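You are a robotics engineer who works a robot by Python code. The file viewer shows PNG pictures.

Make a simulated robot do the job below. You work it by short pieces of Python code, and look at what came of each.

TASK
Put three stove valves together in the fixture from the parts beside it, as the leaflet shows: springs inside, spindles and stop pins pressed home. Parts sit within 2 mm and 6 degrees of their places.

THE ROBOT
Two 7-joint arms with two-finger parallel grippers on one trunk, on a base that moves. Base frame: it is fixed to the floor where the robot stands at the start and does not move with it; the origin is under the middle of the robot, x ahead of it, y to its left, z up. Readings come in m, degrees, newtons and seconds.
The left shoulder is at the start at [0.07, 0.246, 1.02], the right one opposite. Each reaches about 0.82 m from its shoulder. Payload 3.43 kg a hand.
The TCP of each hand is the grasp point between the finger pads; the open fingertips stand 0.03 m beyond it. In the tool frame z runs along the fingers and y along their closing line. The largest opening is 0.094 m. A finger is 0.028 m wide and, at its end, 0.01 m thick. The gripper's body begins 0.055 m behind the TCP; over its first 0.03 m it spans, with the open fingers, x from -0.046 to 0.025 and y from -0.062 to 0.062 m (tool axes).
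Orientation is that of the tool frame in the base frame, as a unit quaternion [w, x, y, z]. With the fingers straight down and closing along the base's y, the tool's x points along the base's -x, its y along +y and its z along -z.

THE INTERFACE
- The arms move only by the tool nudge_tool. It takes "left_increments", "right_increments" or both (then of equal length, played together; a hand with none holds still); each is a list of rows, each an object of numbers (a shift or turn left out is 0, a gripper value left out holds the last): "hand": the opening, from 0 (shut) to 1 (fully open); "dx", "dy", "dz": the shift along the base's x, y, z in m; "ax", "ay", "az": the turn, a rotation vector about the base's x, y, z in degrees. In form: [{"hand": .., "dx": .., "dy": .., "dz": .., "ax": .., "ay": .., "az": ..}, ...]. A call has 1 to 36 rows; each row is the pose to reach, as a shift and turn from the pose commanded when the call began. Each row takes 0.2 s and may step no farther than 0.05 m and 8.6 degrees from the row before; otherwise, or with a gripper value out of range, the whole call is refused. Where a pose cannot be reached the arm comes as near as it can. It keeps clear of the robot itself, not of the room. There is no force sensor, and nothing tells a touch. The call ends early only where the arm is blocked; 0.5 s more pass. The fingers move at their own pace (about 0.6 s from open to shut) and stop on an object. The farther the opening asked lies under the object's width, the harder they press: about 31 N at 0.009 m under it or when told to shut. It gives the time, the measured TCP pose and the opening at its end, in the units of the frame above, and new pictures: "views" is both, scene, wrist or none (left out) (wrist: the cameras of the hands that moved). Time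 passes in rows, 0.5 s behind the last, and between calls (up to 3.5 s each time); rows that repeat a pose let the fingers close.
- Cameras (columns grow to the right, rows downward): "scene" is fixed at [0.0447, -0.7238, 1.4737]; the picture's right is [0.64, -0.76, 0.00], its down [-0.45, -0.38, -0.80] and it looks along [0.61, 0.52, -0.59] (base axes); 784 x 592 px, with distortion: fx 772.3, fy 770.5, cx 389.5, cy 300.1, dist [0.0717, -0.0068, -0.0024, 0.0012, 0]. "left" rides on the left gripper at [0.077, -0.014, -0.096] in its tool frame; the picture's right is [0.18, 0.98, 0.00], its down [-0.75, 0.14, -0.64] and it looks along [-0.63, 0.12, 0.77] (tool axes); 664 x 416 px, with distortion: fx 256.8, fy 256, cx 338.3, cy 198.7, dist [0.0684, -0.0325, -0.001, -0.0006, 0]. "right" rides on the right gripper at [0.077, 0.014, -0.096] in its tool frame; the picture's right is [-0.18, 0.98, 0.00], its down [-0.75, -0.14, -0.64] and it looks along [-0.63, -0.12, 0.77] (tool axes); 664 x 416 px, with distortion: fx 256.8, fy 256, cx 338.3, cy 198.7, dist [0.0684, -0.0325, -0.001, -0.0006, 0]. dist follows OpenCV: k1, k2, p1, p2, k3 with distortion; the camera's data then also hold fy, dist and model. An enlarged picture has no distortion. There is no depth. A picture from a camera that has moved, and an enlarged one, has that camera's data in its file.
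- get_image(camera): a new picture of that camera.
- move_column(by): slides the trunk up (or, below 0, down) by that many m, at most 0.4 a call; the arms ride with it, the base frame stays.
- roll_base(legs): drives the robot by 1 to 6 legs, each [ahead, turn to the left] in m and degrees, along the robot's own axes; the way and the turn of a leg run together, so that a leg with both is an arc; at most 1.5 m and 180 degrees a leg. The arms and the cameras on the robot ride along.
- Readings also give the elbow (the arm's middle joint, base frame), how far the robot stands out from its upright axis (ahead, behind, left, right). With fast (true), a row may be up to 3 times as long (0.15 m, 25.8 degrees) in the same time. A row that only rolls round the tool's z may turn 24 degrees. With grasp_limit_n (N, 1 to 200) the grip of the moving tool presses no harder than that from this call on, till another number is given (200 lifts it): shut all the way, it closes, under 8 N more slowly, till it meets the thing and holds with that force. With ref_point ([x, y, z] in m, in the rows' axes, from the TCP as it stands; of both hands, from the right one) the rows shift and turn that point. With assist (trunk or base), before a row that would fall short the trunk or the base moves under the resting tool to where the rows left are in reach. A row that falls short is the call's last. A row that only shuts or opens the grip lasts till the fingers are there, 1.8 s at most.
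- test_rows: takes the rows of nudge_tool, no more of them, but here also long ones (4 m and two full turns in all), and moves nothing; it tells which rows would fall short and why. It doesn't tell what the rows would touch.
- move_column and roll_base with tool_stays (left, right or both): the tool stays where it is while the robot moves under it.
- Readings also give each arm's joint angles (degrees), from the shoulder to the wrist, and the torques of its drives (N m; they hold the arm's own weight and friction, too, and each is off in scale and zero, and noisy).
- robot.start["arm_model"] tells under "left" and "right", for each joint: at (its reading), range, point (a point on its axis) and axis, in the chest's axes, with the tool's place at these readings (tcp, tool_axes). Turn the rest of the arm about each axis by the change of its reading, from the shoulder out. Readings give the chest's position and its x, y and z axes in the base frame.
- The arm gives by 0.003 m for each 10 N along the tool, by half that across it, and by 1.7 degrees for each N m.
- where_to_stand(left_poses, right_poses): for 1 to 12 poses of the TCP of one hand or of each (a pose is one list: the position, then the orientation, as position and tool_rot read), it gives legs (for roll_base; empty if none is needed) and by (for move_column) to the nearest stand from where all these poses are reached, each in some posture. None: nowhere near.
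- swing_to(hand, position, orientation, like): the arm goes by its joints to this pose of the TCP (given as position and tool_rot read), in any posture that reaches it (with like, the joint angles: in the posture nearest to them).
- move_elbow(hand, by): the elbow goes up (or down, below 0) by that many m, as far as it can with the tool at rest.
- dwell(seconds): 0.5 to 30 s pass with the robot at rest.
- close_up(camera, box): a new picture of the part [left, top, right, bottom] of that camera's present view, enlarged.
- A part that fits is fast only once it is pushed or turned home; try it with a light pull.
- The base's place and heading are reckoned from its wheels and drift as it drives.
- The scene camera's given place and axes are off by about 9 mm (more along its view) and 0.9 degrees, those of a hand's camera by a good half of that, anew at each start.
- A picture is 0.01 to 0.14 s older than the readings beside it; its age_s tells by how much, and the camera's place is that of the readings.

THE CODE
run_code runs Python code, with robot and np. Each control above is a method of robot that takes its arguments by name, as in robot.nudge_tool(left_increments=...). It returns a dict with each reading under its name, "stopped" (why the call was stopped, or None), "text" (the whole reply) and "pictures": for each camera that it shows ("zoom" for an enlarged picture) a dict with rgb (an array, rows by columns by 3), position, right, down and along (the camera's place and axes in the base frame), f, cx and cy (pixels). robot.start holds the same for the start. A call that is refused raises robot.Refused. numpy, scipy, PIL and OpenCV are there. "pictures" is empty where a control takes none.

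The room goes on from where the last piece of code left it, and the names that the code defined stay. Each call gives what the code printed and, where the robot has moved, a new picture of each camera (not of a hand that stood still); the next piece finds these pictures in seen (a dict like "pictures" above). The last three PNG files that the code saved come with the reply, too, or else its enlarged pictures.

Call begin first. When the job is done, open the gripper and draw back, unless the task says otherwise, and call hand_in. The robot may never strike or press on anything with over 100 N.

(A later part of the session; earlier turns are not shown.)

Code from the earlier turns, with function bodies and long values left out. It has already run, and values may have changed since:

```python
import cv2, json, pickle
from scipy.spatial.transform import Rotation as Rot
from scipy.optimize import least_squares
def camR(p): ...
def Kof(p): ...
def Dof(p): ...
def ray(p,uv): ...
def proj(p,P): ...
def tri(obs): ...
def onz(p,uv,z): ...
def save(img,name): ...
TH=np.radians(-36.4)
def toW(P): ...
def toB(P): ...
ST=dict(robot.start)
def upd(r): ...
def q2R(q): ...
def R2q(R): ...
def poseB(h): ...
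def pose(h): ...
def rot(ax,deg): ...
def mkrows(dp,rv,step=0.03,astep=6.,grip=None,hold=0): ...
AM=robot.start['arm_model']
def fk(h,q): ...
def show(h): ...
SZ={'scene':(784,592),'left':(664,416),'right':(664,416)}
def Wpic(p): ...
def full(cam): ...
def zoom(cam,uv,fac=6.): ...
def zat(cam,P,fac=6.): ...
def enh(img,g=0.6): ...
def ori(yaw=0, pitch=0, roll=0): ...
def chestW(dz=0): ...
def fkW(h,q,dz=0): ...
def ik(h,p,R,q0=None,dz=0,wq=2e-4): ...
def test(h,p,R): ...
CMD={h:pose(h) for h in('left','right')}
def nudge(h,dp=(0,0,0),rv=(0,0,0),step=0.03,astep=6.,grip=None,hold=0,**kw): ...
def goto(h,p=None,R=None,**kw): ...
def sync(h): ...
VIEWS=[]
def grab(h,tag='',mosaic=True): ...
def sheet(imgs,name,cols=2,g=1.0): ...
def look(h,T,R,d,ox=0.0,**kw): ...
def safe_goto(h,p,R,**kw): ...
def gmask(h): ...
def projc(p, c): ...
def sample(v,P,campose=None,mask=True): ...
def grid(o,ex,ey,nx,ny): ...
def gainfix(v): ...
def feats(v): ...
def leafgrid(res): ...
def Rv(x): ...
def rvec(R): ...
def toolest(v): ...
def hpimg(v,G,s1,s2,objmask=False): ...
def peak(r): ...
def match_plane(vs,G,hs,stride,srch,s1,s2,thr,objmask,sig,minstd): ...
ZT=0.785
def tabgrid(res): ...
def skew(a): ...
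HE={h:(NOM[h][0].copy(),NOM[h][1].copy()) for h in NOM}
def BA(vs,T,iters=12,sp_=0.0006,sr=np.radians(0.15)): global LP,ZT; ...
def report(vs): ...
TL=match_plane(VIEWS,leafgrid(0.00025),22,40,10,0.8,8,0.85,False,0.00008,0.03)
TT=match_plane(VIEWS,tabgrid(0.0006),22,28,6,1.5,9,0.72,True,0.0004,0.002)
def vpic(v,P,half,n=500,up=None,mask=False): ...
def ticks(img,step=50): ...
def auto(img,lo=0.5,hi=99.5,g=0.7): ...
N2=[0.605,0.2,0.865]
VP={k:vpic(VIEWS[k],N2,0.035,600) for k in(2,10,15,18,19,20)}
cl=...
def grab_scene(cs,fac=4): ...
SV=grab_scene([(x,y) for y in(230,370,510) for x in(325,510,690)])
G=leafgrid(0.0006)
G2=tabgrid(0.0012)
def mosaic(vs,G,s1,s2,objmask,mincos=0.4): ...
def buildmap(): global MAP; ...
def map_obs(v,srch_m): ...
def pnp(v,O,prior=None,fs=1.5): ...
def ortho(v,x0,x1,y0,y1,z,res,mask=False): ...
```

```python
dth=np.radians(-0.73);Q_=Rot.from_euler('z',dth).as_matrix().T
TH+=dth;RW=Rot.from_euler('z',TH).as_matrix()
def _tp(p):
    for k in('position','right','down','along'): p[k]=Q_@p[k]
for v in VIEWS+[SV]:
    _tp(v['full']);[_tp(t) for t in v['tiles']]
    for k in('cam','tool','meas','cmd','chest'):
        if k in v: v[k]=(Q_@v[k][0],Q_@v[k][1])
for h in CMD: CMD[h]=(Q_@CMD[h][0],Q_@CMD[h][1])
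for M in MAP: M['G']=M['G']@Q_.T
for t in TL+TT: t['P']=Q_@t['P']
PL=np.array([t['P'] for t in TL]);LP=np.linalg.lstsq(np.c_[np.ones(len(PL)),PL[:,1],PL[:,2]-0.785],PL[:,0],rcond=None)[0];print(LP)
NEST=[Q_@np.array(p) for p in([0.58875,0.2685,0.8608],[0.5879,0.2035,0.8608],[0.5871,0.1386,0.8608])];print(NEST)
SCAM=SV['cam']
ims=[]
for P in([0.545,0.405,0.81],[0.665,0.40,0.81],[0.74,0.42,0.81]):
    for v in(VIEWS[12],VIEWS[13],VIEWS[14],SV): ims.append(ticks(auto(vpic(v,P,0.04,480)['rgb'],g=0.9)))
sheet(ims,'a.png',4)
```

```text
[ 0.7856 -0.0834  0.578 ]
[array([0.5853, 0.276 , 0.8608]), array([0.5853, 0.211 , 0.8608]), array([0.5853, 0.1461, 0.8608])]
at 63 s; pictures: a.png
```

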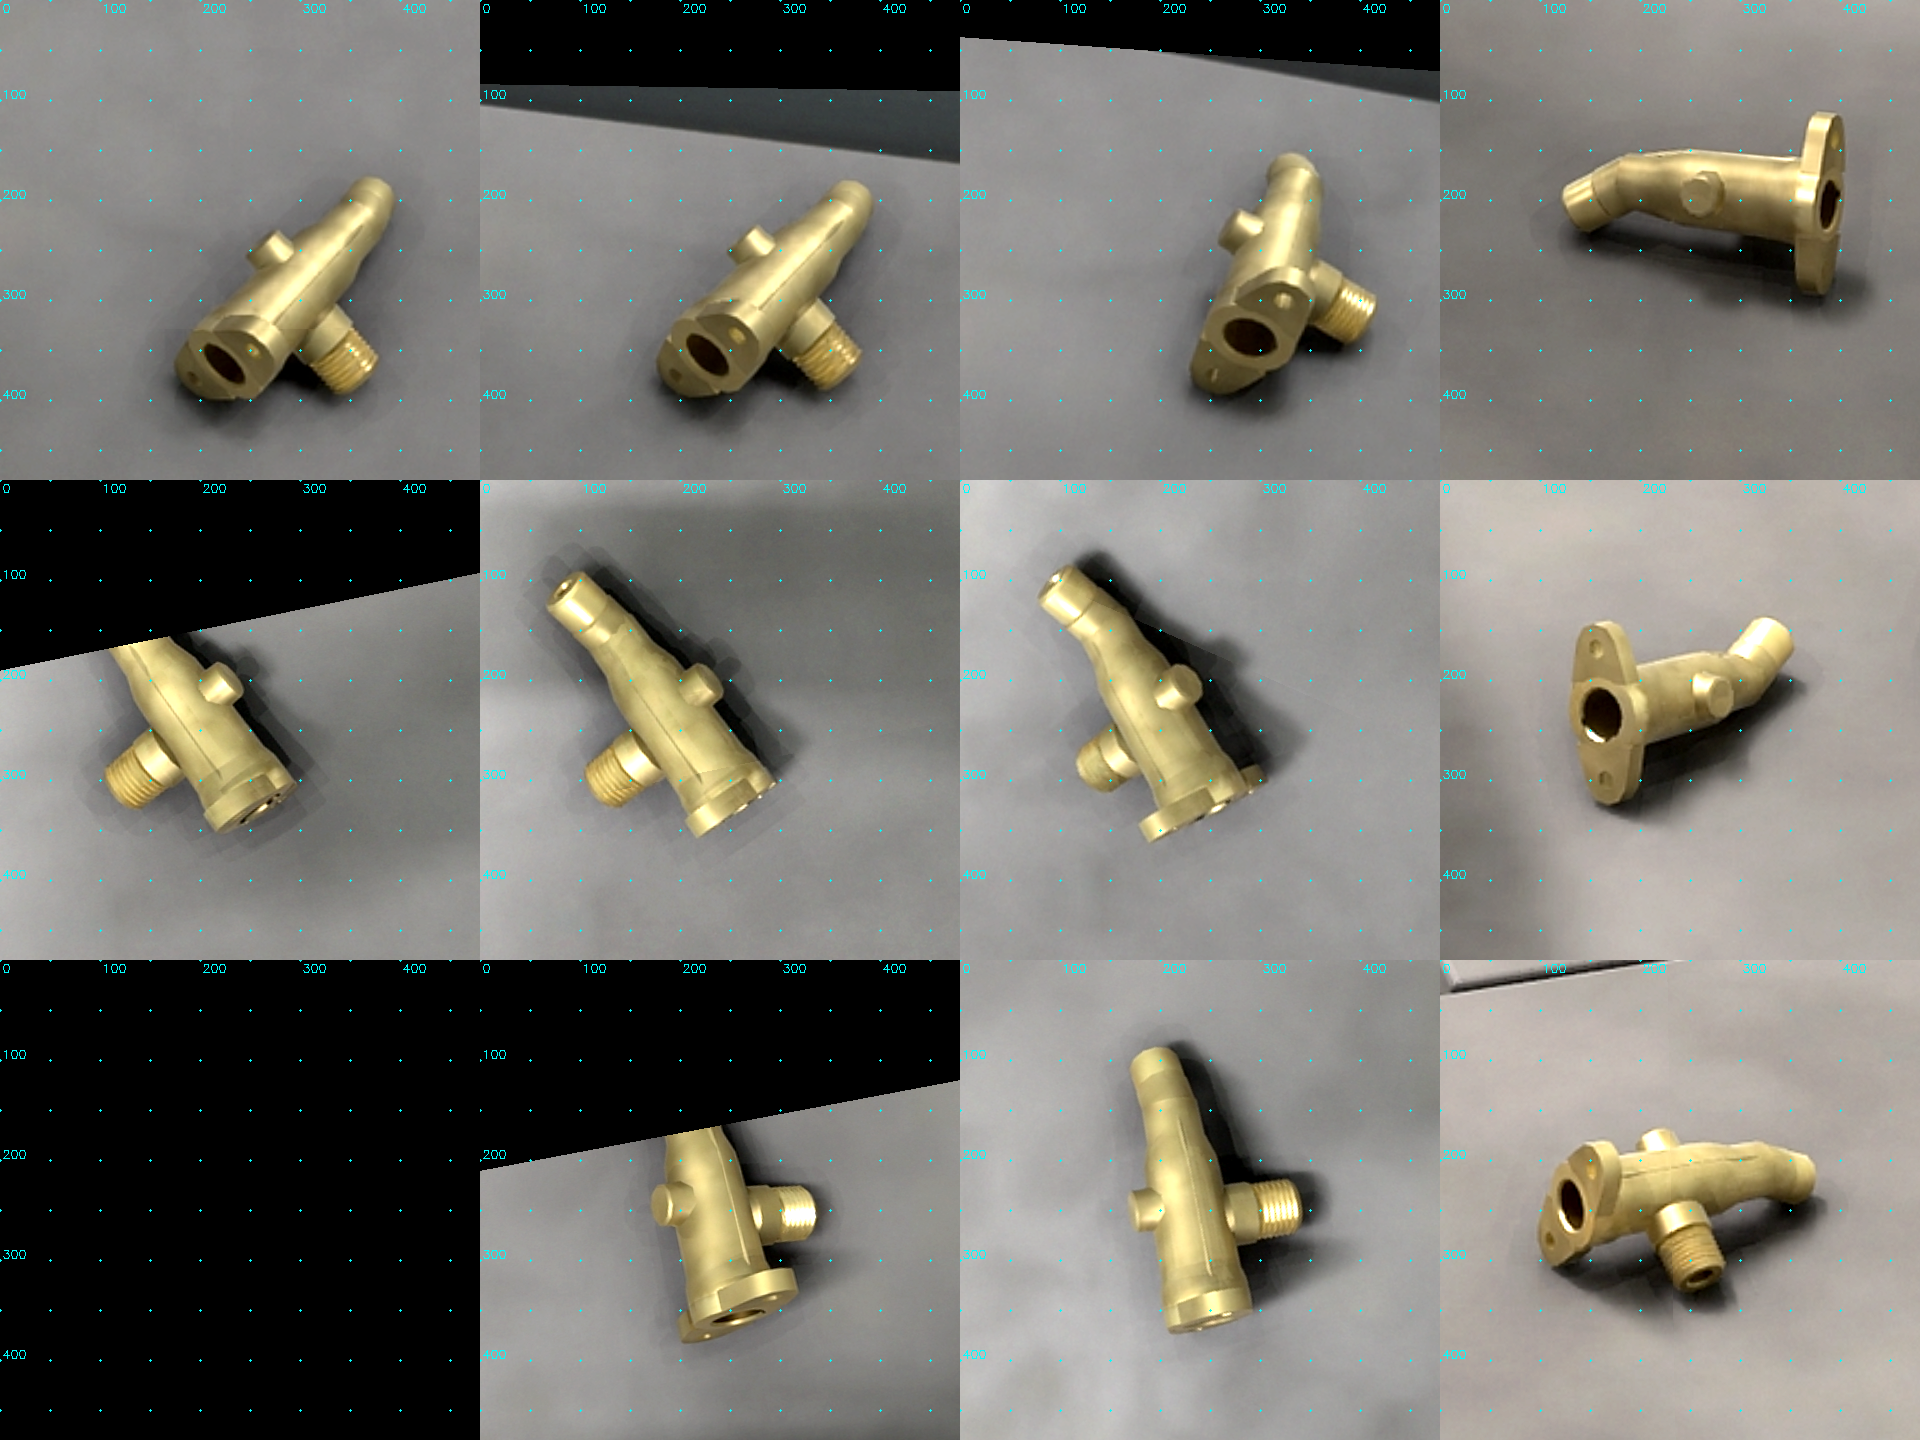

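```python
def fkS(h,q,sh):
    c,C=chestW();c=c+np.array(sh);p,R,pts=fk(h,q);return c+C@p,C@R,[c+C@x for x in pts]
_AX={h:np.array(AM[h]['axis'])/np.linalg.norm(AM[h]['axis'],axis=1)[:,None] for h in('left','right')}
_K={h:[skew(a) for a in _AX[h]] for h in _AX}
def fkJ(h,q):
    m=AM[h];R=np.eye(3);t=np.zeros(3);pts=[];axs=[]
    for i in range(7):
        p=np.array(m['point'][i]);pts.append(R@p+t);axs.append(R@_AX[h][i]);a=np.radians(q[i]-m['at'][i]);K=_K[h][i]
        Ri=np.eye(3)+np.sin(a)*K+(1-np.cos(a))*K@K;t=t+R@(p-Ri@p);R=R@Ri
    p=R@np.array(m['tcp'])+t;axs=np.array(axs);pts=np.array(pts)
    return p,R@np.array(m['tool_axes']).T,pts,np.vstack([np.cross(axs,p-pts).T,axs.T])
def iks(h,p,R,sh=(0,0,0),n=14,seed=0,q0=None,marg=4):
    c,C=chestW();c=c+np.array(sh);pc=C.T@(np.array(p)-c);Rc=C.T@R;rg=np.array(AM[h]['range']);rs=np.random.RandomState(seed);out=[]
    for k in range(n):
        q=np.array(q0,float) if(q0 is not None and k==0) else np.array([rs.uniform(20,160),rs.uniform(0,90),rs.uniform(0,110),rs.uniform(60,120),rs.uniform(-120,120),rs.choice([-1,-1,1])*rs.uniform(50,130),rs.uniform(-150,150)])
        for it in range(45):
            a,B,pts,J=fkJ(h,q);e=np.r_[(pc-a)*3,rvec(Rc@B.T)];J[:3]*=3
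            if np.linalg.norm(e)<1e-3: break
            dq=J.T@np.linalg.solve(J@J.T+2e-3*np.eye(6),e);dq*=min(1,0.5/abs(dq).max());q=np.clip(q+np.degrees(dq),rg[:,0]+marg,rg[:,1]-marg)
        if np.linalg.norm(e)<3e-3: out.append((float(np.minimum(q-rg[:,0],rg[:,1]-q).min()),q,c+C@pts[3]))
    out.sort(key=lambda x:-x[0]);return out
KEY=[('right',[0.541,0.276,0.85],ori(0,60,180)),('right',[0.541,0.146,0.85],ori(0,60,180)),('right',[0.58,-0.02,0.85],ori(0,30,0)),('right',[0.675,-0.02,0.84],ori(0,0,0)),('right',[0.745,0.255,0.86],ori(0,0,90)),('right',[0.745,0.255,0.86],ori(0,0,-90)),('right',[0.585,0.276,0.9],ori(0,0,90)),
('left',[0.54,0.42,0.84],ori(0,0,180)),('left',[0.74,0.43,0.84],ori(0,0,180)),('left',[0.56,0.33,0.92],ori(-90,80,180))]
for sh in[(0,0,0),(0,0.1,0),(-0.04,0.12,0),(-0.04,0.12,0.1),(-0.02,0.16,0.05)]:
    print(sh)
    for h,p,R in KEY:
        s=[x for x in iks(h,p,R,sh) if x[2][2]>0.95]
        print('  ',h,p,len(s),*((round(s[0][0]),s[0][1].round(0),s[0][2].round(2)) if s else ()))
```

```text
(0, 0, 0)
   right [0.541, 0.276, 0.85] 8 22 [ 86.  -0.  78. 119. -28. 142.  58.] [ 0.51 -0.03  1.  ]
   right [0.541, 0.146, 0.85] 0
   right [0.58, -0.02, 0.85] 0
   right [0.675, -0.02, 0.84] 10 46 [111.  45.  65.  98. -49. -94.  75.] [ 0.43 -0.24  1.09]
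   right [0.745, 0.255, 0.86] 6 12 [ 90. -11.  96.  39.  47. 115. -80.] [0.5  0.03 1.03]
   right [0.745, 0.255, 0.86] 10 13 [ 94. -10.  88.  39.  58. 111. 102.] [0.5  0.02 1.04]
   right [0.585, 0.276, 0.9] 14 28 [100.   5.  90.  87.  64. 112. -45.] [ 0.51 -0.05  1.08]
   left [0.54, 0.42, 0.84] 13 12 [135.  63.  44. 132.  76.  88.  34.] [0.35 0.69 1.12]
   left [0.74, 0.43, 0.84] 12 62 [101.  43.  76.  82.  67. 101.   7.] [0.46 0.61 1.06]
   left [0.56, 0.33, 0.92] 10 20 [133.  76.  31. 124.  18. -53.  87.] [0.31 0.72 1.06]
(0, 0.1, 0)
   right [0.541, 0.276, 0.85] 8 7 [ 110.   12.   63.  137. -100. -120.   -9.] [0.5  0.01 1.11]
   right [0.541, 0.146, 0.85] 0
   right [0.58, -0.02, 0.85] 9 4 [ 90.  92.  88. 140. -91. -81.  75.] [ 0.23 -0.24  1.02]
   right [0.675, -0.02, 0.84] 10 47 [108.  58.  68.  97. -51. -99.  66.] [ 0.39 -0.19  1.07]
   right [0.745, 0.255, 0.86] 9 34 [ 97.  11.  83.  63.  65. 107. -74.] [0.51 0.02 1.06]
   right [0.745, 0.255, 0.86] 11 34 [ 92.  11.  92.  62.  53. 114. 103.] [0.51 0.02 1.03]
   right [0.585, 0.276, 0.9] 14 41 [126.  18.  64. 103.  97.  86. -44.] [ 0.46 -0.02  1.18]
   left [0.54, 0.42, 0.84] 12 17 [ 90.  50.  91. 127.  55. 110.  42.] [0.44 0.74 1.03]
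   left [0.74, 0.43, 0.84] 12 54 [  93.   31.   86.   78.  -53. -107.  -98.] [0.49 0.66 1.04]
   left [0.56, 0.33, 0.92] 8 18 [131.  49.  31. 126.  55. -42.  54.] [0.4  0.75 1.14]
(-0.04, 0.12, 0)
   right [0.541, 0.276, 0.85] 9 9 [  92.   27.   73.  135. -115. -123.  -28.] [ 0.45 -0.04  1.02]
   right [0.541, 0.146, 0.85] 0
   right [0.58, -0.02, 0.85] 10 13 [ 91.  88.  87. 131. -90. -79.  69.] [ 0.22 -0.22  1.02]
   right [0.675, -0.02, 0.84] 10 59 [ 104.   54.   72.   85.  -50. -101.   60.] [ 0.37 -0.15  1.06]
   right [0.745, 0.255, 0.86] 8 29 [ 91.   6.  94.  47.  51. 114. -87.] [0.47 0.06 1.03]
   right [0.745, 0.255, 0.86] 11 29 [ 92.   6.  92.  47.  52. 114.  93.] [0.47 0.06 1.03]
   right [0.585, 0.276, 0.9] 12 47 [101.  25.  89.  97.  63. 112. -55.] [ 0.45 -0.03  1.07]
   left [0.54, 0.42, 0.84] 12 27 [116.  39.  64. 117.  79.  87.  47.] [0.41 0.72 1.12]
   left [0.74, 0.43, 0.84] 12 44 [  92.   21.   87.   62.  -52. -108. -104.] [0.47 0.63 1.03]
   left [0.56, 0.33, 0.92] 7 28 [117.  49.  47. 116.  42. -38.  65.] [0.38 0.76 1.1 ]
(-0.04, 0.12, 0.1)
   right [0.541, 0.276, 0.85] 9 18 [  71.   28.   71.  126. -139. -118.  -33.] [ 0.43 -0.05  1.02]
   right [0.541, 0.146, 0.85] 10 5 [  84.   55.   54.  139. -157.  -96.  -40.] [ 0.36 -0.16  1.09]
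   right [0.58, -0.02, 0.85] 10 17 [  85.   84.   75.  127. -110.  -64.   72.] [ 0.23 -0.22  1.11]
   right [0.675, -0.02, 0.84] 11 62 [ 89.  52.  76.  82. -62. -90.  55.] [ 0.38 -0.15  1.11]
   right [0.745, 0.255, 0.86] 6 28 [ 81.   5.  94.  45.  49. 104. -83.] [0.47 0.07 1.08]
   right [0.745, 0.255, 0.86] 11 28 [ 82.   5.  92.  45.  52. 102.  97.] [0.47 0.07 1.08]
   right [0.585, 0.276, 0.9] 12 46 [ 92.  25.  83.  98.  60. 100. -49.] [ 0.45 -0.03  1.13]
   left [0.54, 0.42, 0.84] 10 30 [ 89.  41.  76. 114.  56.  91.  48.] [0.43 0.73 1.11]
   left [0.74, 0.43, 0.84] 13 42 [  80.   19.   91.   58.  -66. -100. -109.] [0.47 0.62 1.07]
   left [0.56, 0.33, 0.92] 10 35 [100.  46.  49. 109.  44. -40.  52.] [0.41 0.75 1.14]
(-0.02, 0.16, 0.05)
   right [0.541, 0.276, 0.85] 9 5 [  74.   38.   74.  139. -134. -122.  -35.] [ 0.43 -0.05  1.  ]
   right [0.541, 0.146, 0.85] 0
   right [0.58, -0.02, 0.85] 10 14 [ 95.  96.  74. 130. -98. -68.  60.] [ 0.2  -0.18  1.07]
   right [0.675, -0.02, 0.84] 11 57 [ 99.  60.  72.  87. -57. -95.  54.] [ 0.36 -0.13  1.09]
   right [0.745, 0.255, 0.86] 8 40 [ 85.  17.  95.  63.  48. 110. -82.] [0.48 0.04 1.05]
   right [0.745, 0.255, 0.86] 11 41 [  87.   18.   92.   62.  -59. -108.  -11.] [0.48 0.04 1.06]
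   right [0.585, 0.276, 0.9] 13 37 [ 80.  33. 103. 107.  41. 124. -61.] [ 0.45 -0.03  1.04]
   left [0.54, 0.42, 0.84] 10 27 [ 87.  37.  86. 117.  52. 104.  49.] [0.46 0.74 1.06]
   left [0.74, 0.43, 0.84] 12 41 [  83.   18.   93.   64.  -62. -107.  -98.] [0.49 0.66 1.04]
   left [0.56, 0.33, 0.92] 7 28 [104.  45.  54. 116.  44. -30.  52.] [0.43 0.78 1.11]
at 63 s; pictures: none, as the robot has not moved
```

```python
T0=np.zeros(3)
def toW(P): return RW.T@(np.array(P,float)-T0)
def toB(P): return RW@np.array(P,float)+T0
def pose(h):
    p,R=poseB(h); return toW(p),RW.T@R
def Wpic(p):
    q=dict(p);q['position']=toW(p['position'])
    for k in('right','down','along'): q[k]=RW.T@np.array(p[k],float)
    return q
def pnp(v,O,prior=None,fs=1.5,quiet=False):
    o0,C0=v['cam']
    if O:
        P=np.array([o[0] for o in O]);D=np.array([o[1] for o in O]);S=np.array([o[2] for o in O]);L=np.linalg.norm(P-o0,axis=1)
    def f(x):
        C=Rv(x[3:])@C0;o=o0+x[:3];r=[]
        if O:
            c=(P-o)@C;c/=np.linalg.norm(c,axis=1)[:,None];e=(c-D)*(L/S)[:,None];n=np.linalg.norm(e,axis=1)+1e-9
            r.append((e*(fs*np.sqrt(np.log1p((n/fs)**2))/n)[:,None]).ravel())
        if prior is not None:
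            t,Q=HE[v['h']];R=C@Q.T;r.append((o-R@t-prior[0])/prior[2]);r.append(rvec(R@prior[1].T)/np.radians(prior[3]))
        return np.concatenate(r)
    s=least_squares(f,np.zeros(6),x_scale=0.001)
    v['cam']=(o0+s.x[:3],Rv(s.x[3:])@C0)
    if not quiet and O:
        c=(P-v['cam'][0])@v['cam'][1];c/=np.linalg.norm(c,axis=1)[:,None];e=np.linalg.norm(c-D,axis=1)*L
        print('  pnp',v['h'],'shift',(s.x[:3]*1000).round(2),np.degrees(s.x[3:]).round(2),[(int((S==sg).sum()),round(float(1000*np.median(e[S==sg])),3)) for sg in sorted(set(S))])
def campose(h,p,R): return p+R@HE[h][0],R@HE[h][1]
def toolof(v):
    t,Q=HE[v['h']];R=v['cam'][1]@Q.T;return v['cam'][0]-R@t,R
def addtiles(v,targets,half=0.0,fac=6):
    h=v['h'];o,C=v['cam'];W,H=SZ[h]
    for P in targets:
        c=(np.array(P)-o)@C;uv=projc(v['full'],c);rad=half*v['full']['f']/c[2]*np.linalg.norm(c)/c[2]
        nx=int(np.ceil(2*rad/(W/fac-8))) or 1;ny=int(np.ceil(2*rad/(H/fac-8))) or 1
        for i in range(ny):
            for j in range(nx):
                u=uv+np.array([(j-(nx-1)/2)*(W/fac-8),(i-(ny-1)/2)*(H/fac-8)])
                if -40<u[0]<W+40 and -30<u[1]<H+30: v['tiles'].append(zoom(h,u,fac))
    gainfix(v)
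def snap(h,targets=(),half=0.0,loc=True,mosaic=True):
    f=full(h)
    if h=='scene': v=dict(h=h,full=f,tiles=[],cam=SCAM)
    else:
        v=dict(h=h,full=f,meas=pose(h),cmd=CMD[h],q=list(ST[h+'_joint angles']),w=ST[h+'_width'],tiles=[])
        v['tool']=toolest(v);v['cam']=campose(h,*v['tool'])
        if loc and mosaic:
            for cy in(69,200):
                for cx in(111,332,553): v['tiles'].append(zoom(h,(cx,cy),3))
            gainfix(v);pnp(v,map_obs(v,0.002),prior=(*v['tool'],0.00045,0.1))
    addtiles(v,targets,half);return v
BP=[np.array([0.535,0.405,0.812]),np.array([0.66,0.418,0.812]),np.array([0.74,0.428,0.812])]
BV=[]
for p,R in[([0.66,0.42,0.92],ori(0,50,180)),([0.58,0.42,0.91],ori(0,45,180)),([0.62,0.41,0.90],ori(0,10,180)),([0.55,0.40,0.90],ori(0,0,180))]:
    if safe_goto('left',p,R): BV.append(snap('left',BP,0.03));print(ST['left_joint angles'],ST['left_elbow'])
sheet([ticks(auto(vpic(v,P,0.035,480)['rgb'],g=0.9)) for P in BP for v in BV],'a.png',4)
```

```text
pnp left shift [-0.28  1.07 -0.52] [-0.02 -0.    0.12] [(17, 0.017), (140, 0.29)]
[88.4, 73.3, 95.7, 137.1, -108.3, -86.9, -83.9] [0.7008, 0.3554, 1.0228]
skip [0.58, 0.42, 0.91] left hand would fall short: row 1 (row 1: joint 4 at its end (1 is at the shoulder); short by 0.04 m and 2.0 degrees; the last pose is in reach with the trunk moved by -0.15 m; with assist the robot looks for a place from which the rows are in reach)
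  pnp left shift [ 0.14 -0.21 -0.4 ] [ 0.08 -0.07  0.03] [(71, 0.365)]
[97.7, 62.2, 93.1, 120.1, -54.3, -111.7, -84.8] [0.7239, 0.3094, 1.0421]
  pnp left shift [-0.31  0.28 -0.15] [-0.03 -0.02  0.  ] [(36, 0.307)]
[102.1, 64.2, 90.5, 127.3, -39.5, -118.0, -75.5] [0.7184, 0.3157, 1.0517]
at 68 s; pictures: scene, left, a.png
```

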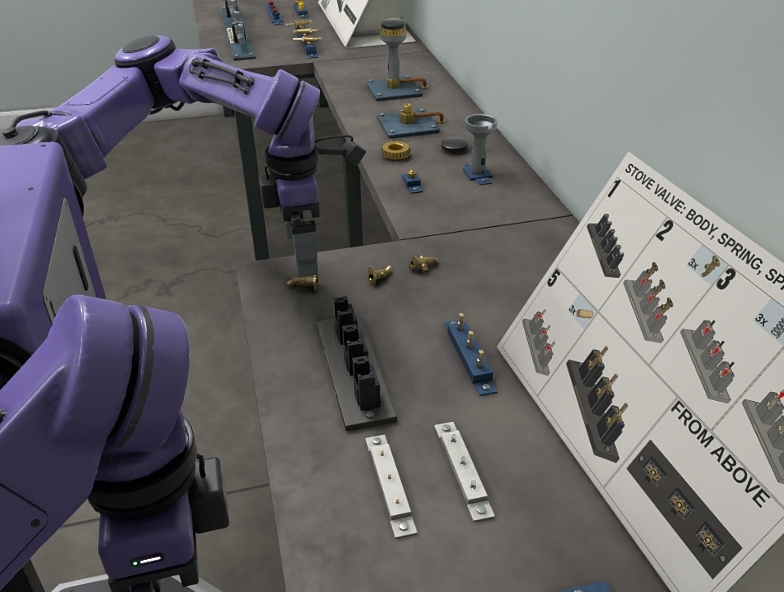

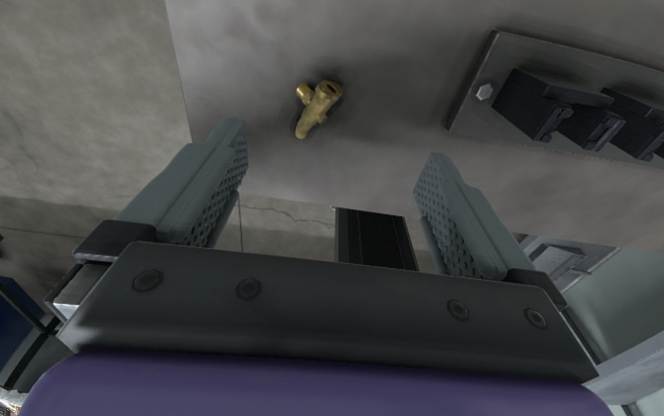

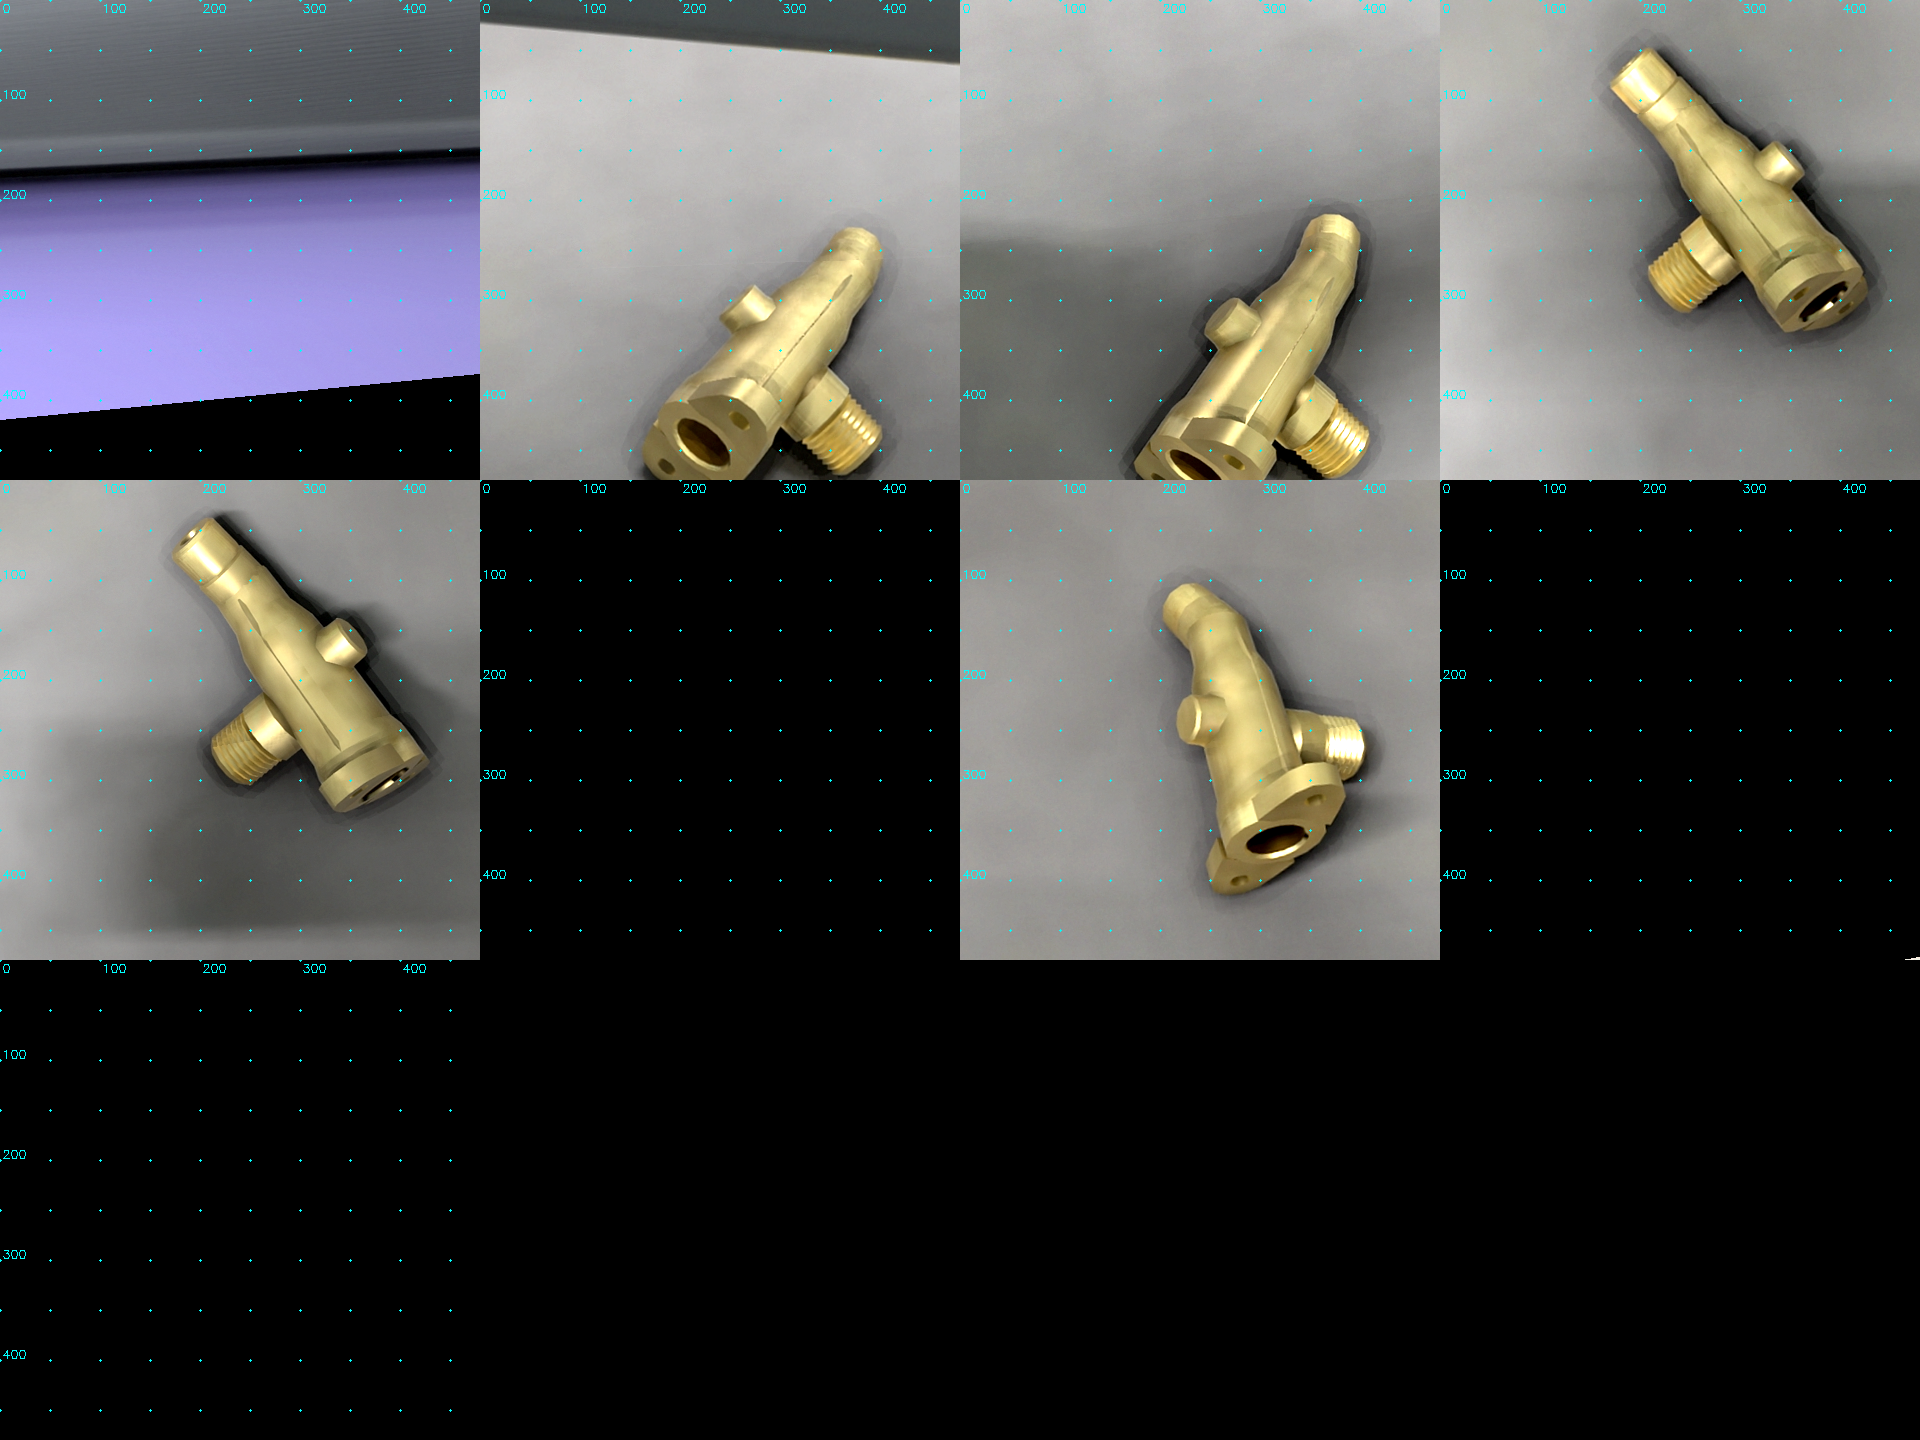

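```python
P1=[0.545,0.405,0.81];P2=[0.665,0.40,0.81];P3=[0.74,0.42,0.81]
a=vpic(VIEWS[12],P1,0.04,480);b=vpic(SV,P1,0.04,480)
K1=[tri([(a,u),(b,w)]) for u,w in zip([(224,363),(255,352),(194,379),(372,192)],[(389,206),(396,143),(383,273),(130,207)])]
a=vpic(BV[0],BP[1],0.035,480);b=vpic(SV,P2,0.04,480)
K2=[tri([(a,u),(b,w)]) for u,w in zip([(383,301),(359,295),(407,308),(197,65)],[(163,234),(157,170),(165,299),(338,150)])]
a=vpic(BV[0],BP[2],0.035,480);b=vpic(SV,P3,0.04,480)
K3=[tri([(a,u),(b,w)]) for u,w in zip([(317,360),(355,320),(280,402),(222,122)],[(131,243),(150,211),(110,279),(370,220)])]
BPOSE=[]
for K,s in((K1,-1),(K2,1),(K3,-1)):
    print(K);o=K[0][0];y=s*(K[1][0]-K[2][0]);print('holes',np.linalg.norm(y));y/=np.linalg.norm(y);z=o-K[3][0];print('tail',z@y);z-=y*(z@y);print(np.linalg.norm(z));z/=np.linalg.norm(z)
    BPOSE.append((o,np.array([np.cross(y,z),y,z]).T))
SH=dict(rc=7.5,hc=6,rf=7.0,re=4,ye=11.5,f0=0.6,f1=4.2,r1=6.8,z1=9,r2=6.3,z2=29,r3=4.7,z3=35,z4=39,al=35,Lt=13,rt=4.3,zi=18,ri=4.9,xi=19,zb=22,rb=3.2,xb=10.5)
_a=np.linspace(0,2*np.pi,24,endpoint=False);_c,_s=np.cos(_a),np.sin(_a)
def ring(c,r,e1=(1,0,0),e2=(0,1,0)): return np.array(c,float)+r*(_c[:,None]*np.array(e1)+_s[:,None]*np.array(e2))
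def body_prims(S):
    g=type('o',(),S);al=np.radians(g.al);d=np.array([0,np.sin(al),-np.cos(al)]);e2=np.array([0,np.cos(al),np.sin(al)]);Y,Z=(0,1,0),(0,0,1);t0=np.array([0,0,-g.z4])
    P=[np.vstack([ring((0,0,0),g.rc),ring((0,0,-g.hc),g.rc)]),
       np.vstack([ring((0,y,-z),r) for z in(g.f0,g.f1) for y,r in((0,g.rf),(g.ye,g.re),(-g.ye,g.re))]),
       np.vstack([ring((0,0,-g.hc),g.rc),ring((0,0,-g.z1),g.r1)]),
       np.vstack([ring((0,0,-g.z1),g.r1),ring((0,0,-g.z2),g.r2),ring((0,0,-g.z3),g.r3)]),
       np.vstack([ring((0,0,-g.z3),g.r3),ring(t0,g.r3),ring(t0,g.rt,(1,0,0),e2)]),
       np.vstack([ring(t0,g.rt,(1,0,0),e2),ring(t0+d*g.Lt,g.rt,(1,0,0),e2)]),
       np.vstack([ring((0,0,-g.zi),g.ri,Y,Z),ring((-g.xi+0.6,0,-g.zi),g.ri,Y,Z),ring((-g.xi,0,-g.zi),g.ri-0.6,Y,Z)]),
       np.vstack([ring((0,0,-g.zb),g.rb,Y,Z),ring((g.xb,0,-g.zb),g.rb,Y,Z)])]
    return [p/1000 for p in P]
def pp(p,P): return projc(p,(np.array(P)-p['position'])@camR(p))
def hull(u):
    return u[cv2.convexHull(u.astype(np.float32),returnPoints=False)[:,0]]
def sdist(prims,ps,pic,pts):
    D=[]
    for P in prims:
        h=hull(pp(pic,P@ps[1].T+ps[0]));e=np.roll(h,-1,0)-h;n=np.c_[e[:,1],-e[:,0]];n/=np.linalg.norm(n,axis=1)[:,None]+1e-12
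        if ((h.mean(0)-h[0])@n[0])>0: n=-n
        D.append((pts@n.T-(h*n).sum(1)).max(1))
    return np.min(D,0)
def brassmask(img,thr=0.2):
    f=cv2.GaussianBlur(img.astype(np.float32),(0,0),1.0);y=(f[...,0]+f[...,1])/2
    m=((y-f[...,2])>thr*y+4)|((f[...,0]>235)&(y-f[...,2]>12))
    return cv2.morphologyEx(m.astype(np.uint8),cv2.MORPH_OPEN,np.ones((3,3),np.uint8))
def outline(pic,thr=0.2,amin=800,step=5):
    cs,_=cv2.findContours(brassmask(pic['rgb'],thr),cv2.RETR_EXTERNAL,cv2.CHAIN_APPROX_NONE);cs=[c[:,0] for c in cs if cv2.contourArea(c)>amin]
    if not cs: return np.zeros((0,2))
    pts=np.vstack(cs)[::step];bad=cv2.dilate((np.pad(pic['rgb'].max(2),1)==0).astype(np.uint8),np.ones((7,7),np.uint8))[1:-1,1:-1]
    return pts[bad[pts[:,1],pts[:,0]]==0].astype(float)
def draw(prims,ps,pic,pts=None,g=0.9):
    im=np.ascontiguousarray(auto(pic['rgb'],g=g))
    for P in prims: cv2.polylines(im,[(hull(pp(pic,P@ps[1].T+ps[0]))*16).astype(np.int32)],True,(255,0,0),1,cv2.LINE_AA,4)
    if pts is not None:
        for u in pts: cv2.circle(im,(int(u[0]),int(u[1])),1,(0,0,255),-1)
    return im
def mv(ps,x): return ps[0]+x[:3]/1000,Rv(np.radians(x[3:6]))@ps[1]
def bcen(ps): return ps[0]-0.022*ps[1][:,2]
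SV2=snap('scene',[bcen(p) for p in BPOSE],0.03)
OBS=[]
for i,vs in enumerate([[BV[1],BV[2],VIEWS[14],VIEWS[13],SV2],[BV[0],BV[1],VIEWS[14],VIEWS[16],SV2],[BV[0],VIEWS[14],VIEWS[2],VIEWS[16],SV2]]):
    for v in vs:
        pic=vpic(v,bcen(BPOSE[i]),0.034,380);OBS.append((i,pic,outline(pic)))
keys=list(SH);sh0=np.array([SH[k] for k in keys],float)
def f(x):
    pr=body_prims(dict(zip(keys,sh0+x[18:])));return np.concatenate([sdist(pr,mv(BPOSE[i],x[6*i:]),pic,pts)*0.179 for i,pic,pts in OBS if len(pts)]+[x[18:]*0.1])
s=least_squares(f,np.zeros(18+len(keys)),loss='soft_l1',f_scale=0.15,diff_step=None,max_nfev=40)
SH=dict(zip(keys,(sh0+s.x[18:]).tolist()));BPOSE=[mv(BPOSE[i],s.x[6*i:]) for i in range(3)];BPR=body_prims(SH)
print({k:round(v,2) for k,v in SH.items()},np.median(abs(s.fun)))
for ps in BPOSE: print(ps[0],ps[1].T.round(3).tolist(),[round(1000*float((P@ps[1].T+ps[0])[:,2].min()-ZT),1) for P in BPR])
sheet([draw(BPR,BPOSE[i],pic,pts) for i,pic,pts in OBS],'a.png',5)
```

```text
[(array([0.5699, 0.4071, 0.814 ]), [0.0003, 0.0003]), (array([0.5715, 0.4123, 0.8231]), [0.00035, 0.00035]), (array([0.5687, 0.4019, 0.8039]), [3e-05, 3e-05]), (array([0.5281, 0.4249, 0.8042]), [0.0001, 0.0001])]
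holes 0.022036637129947627
tail -0.005551460301938322
0.04616628526163968
[(array([0.6512, 0.3975, 0.8149]), [0.00021, 0.00021]), (array([0.6513, 0.4023, 0.8245]), [0.00019, 0.00019]), (array([0.6506, 0.3924, 0.8053]), [3e-05, 3e-05]), (array([0.687 , 0.4242, 0.8089]), [0.00041, 0.00041])]
holes 0.0215672550674086
tail -0.008003889847840943
0.044415764348963015
[(array([0.7203, 0.4173, 0.8148]), [6e-05, 6e-05]), (array([0.7225, 0.4126, 0.8237]), [0.00011, 0.00011]), (array([0.7178, 0.4221, 0.8049]), [0.00023, 0.00023]), (array([0.7657, 0.4307, 0.8022]), [0.00048, 0.00048])]
holes 0.021568844216401643
tail -0.007030628230877687
0.04842513112217748
{'rc': 7.09, 'hc': 5.16, 'rf': 7.12, 're': 4.47, 'ye': 10.56, 'f0': 0.0, 'f1': 3.24, 'r1': 6.42, 'z1': 8.64, 'r2': 5.96, 'z2': 26.24, 'r3': 4.49, 'z3': 32.17, 'z4': 36.51, 'al': 32.99, 'Lt': 10.35, 'rt': 4.22, 'zi': 16.67, 'ri': 4.81, 'xi': 17.7, 'zb': 19.74, 'rb': 3.35, 'xb': 9.17} 0.11863989879033002
[0.57   0.4071 0.814 ] [[-0.452, -0.765, 0.459], [-0.11, -0.463, -0.88], [0.885, -0.448, 0.124]] [6.6, 0.2, 6.6, 5.1, 5.3, 0.3, 0.2, 8.9]
[0.6512 0.3975 0.8146] [[0.622, -0.716, 0.317], [0.023, 0.422, 0.906], [-0.783, -0.556, 0.279]] [6.7, 0.2, 6.4, 1.7, 0.5, 0.7, 0.3, 6.3]
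[0.7205 0.4173 0.8142] [[-0.145, 0.874, 0.463], [-0.212, 0.43, -0.878], [-0.966, -0.225, 0.123]] [6.8, 0.4, 6.8, 5.4, 5.5, 0.6, 0.3, 9.1]
at 68 s; pictures: a.png
```

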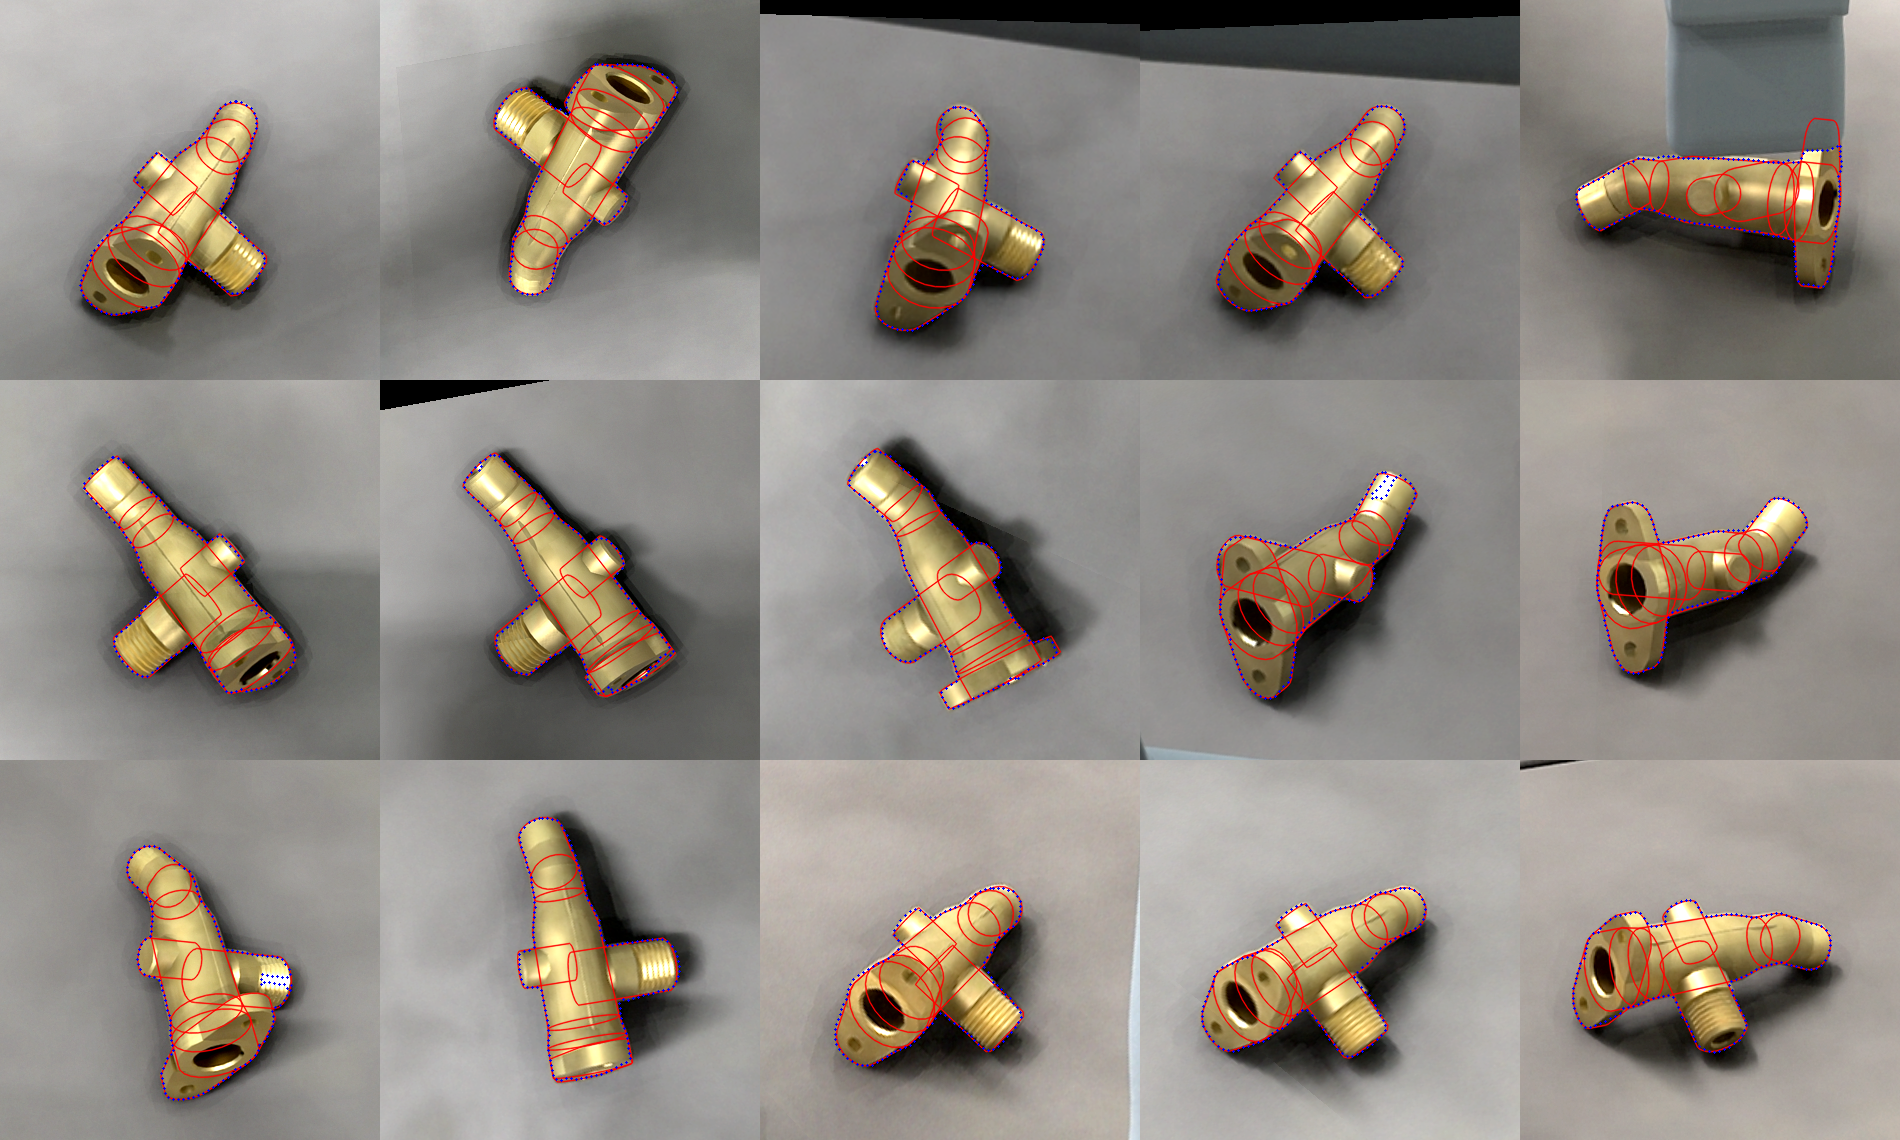

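```python
def t2(cl):
    p,e=tri([(VP[k],u) for k,u in cl.items()]);return ((Q_@p-NEST[1])*1000).round(1),e
print('front wall outer top L',t2({2:(170,570),19:(235,492),20:(279,467),15:(170,458)}))
print('front wall inner low R',t2({2:(336,551),15:(291,424)}))
print('back wall top outer L',t2({2:(103,349),19:(152,303),20:(190,283),15:(78,288)}))
print('seat inner front L',t2({2:(172,492),19:(194,476),10:(80,342)}))
ims=[]
for P,vs in(([0.586,0.018,0.815],(8,10,15,18)),([0.672,0.018,0.815],(3,7,8,18)),([0.742,0.205,0.83],(2,4,16,19))):
    for k in vs: ims.append(ticks(auto(vpic(VIEWS[k],P,0.024,480)['rgb'],g=1)))
sheet(ims,'a.png',4)
```

```text
front wall outer top L (array([ -9.7,   9.1, -20.6]), [0.00197, 0.00062, 0.00015, 0.0023])
front wall inner low R (array([ -7. , -10.8, -26.3]), [0.00012, 0.00012])
back wall top outer L (array([ 15.6,  19.8, -14.8]), [0.00026, 5e-05, 0.00019, 0.0001])
seat inner front L (array([-4.8, 10.7, -1.7]), [8e-05, 8e-05, 2e-05])
at 68 s; pictures: a.png
```

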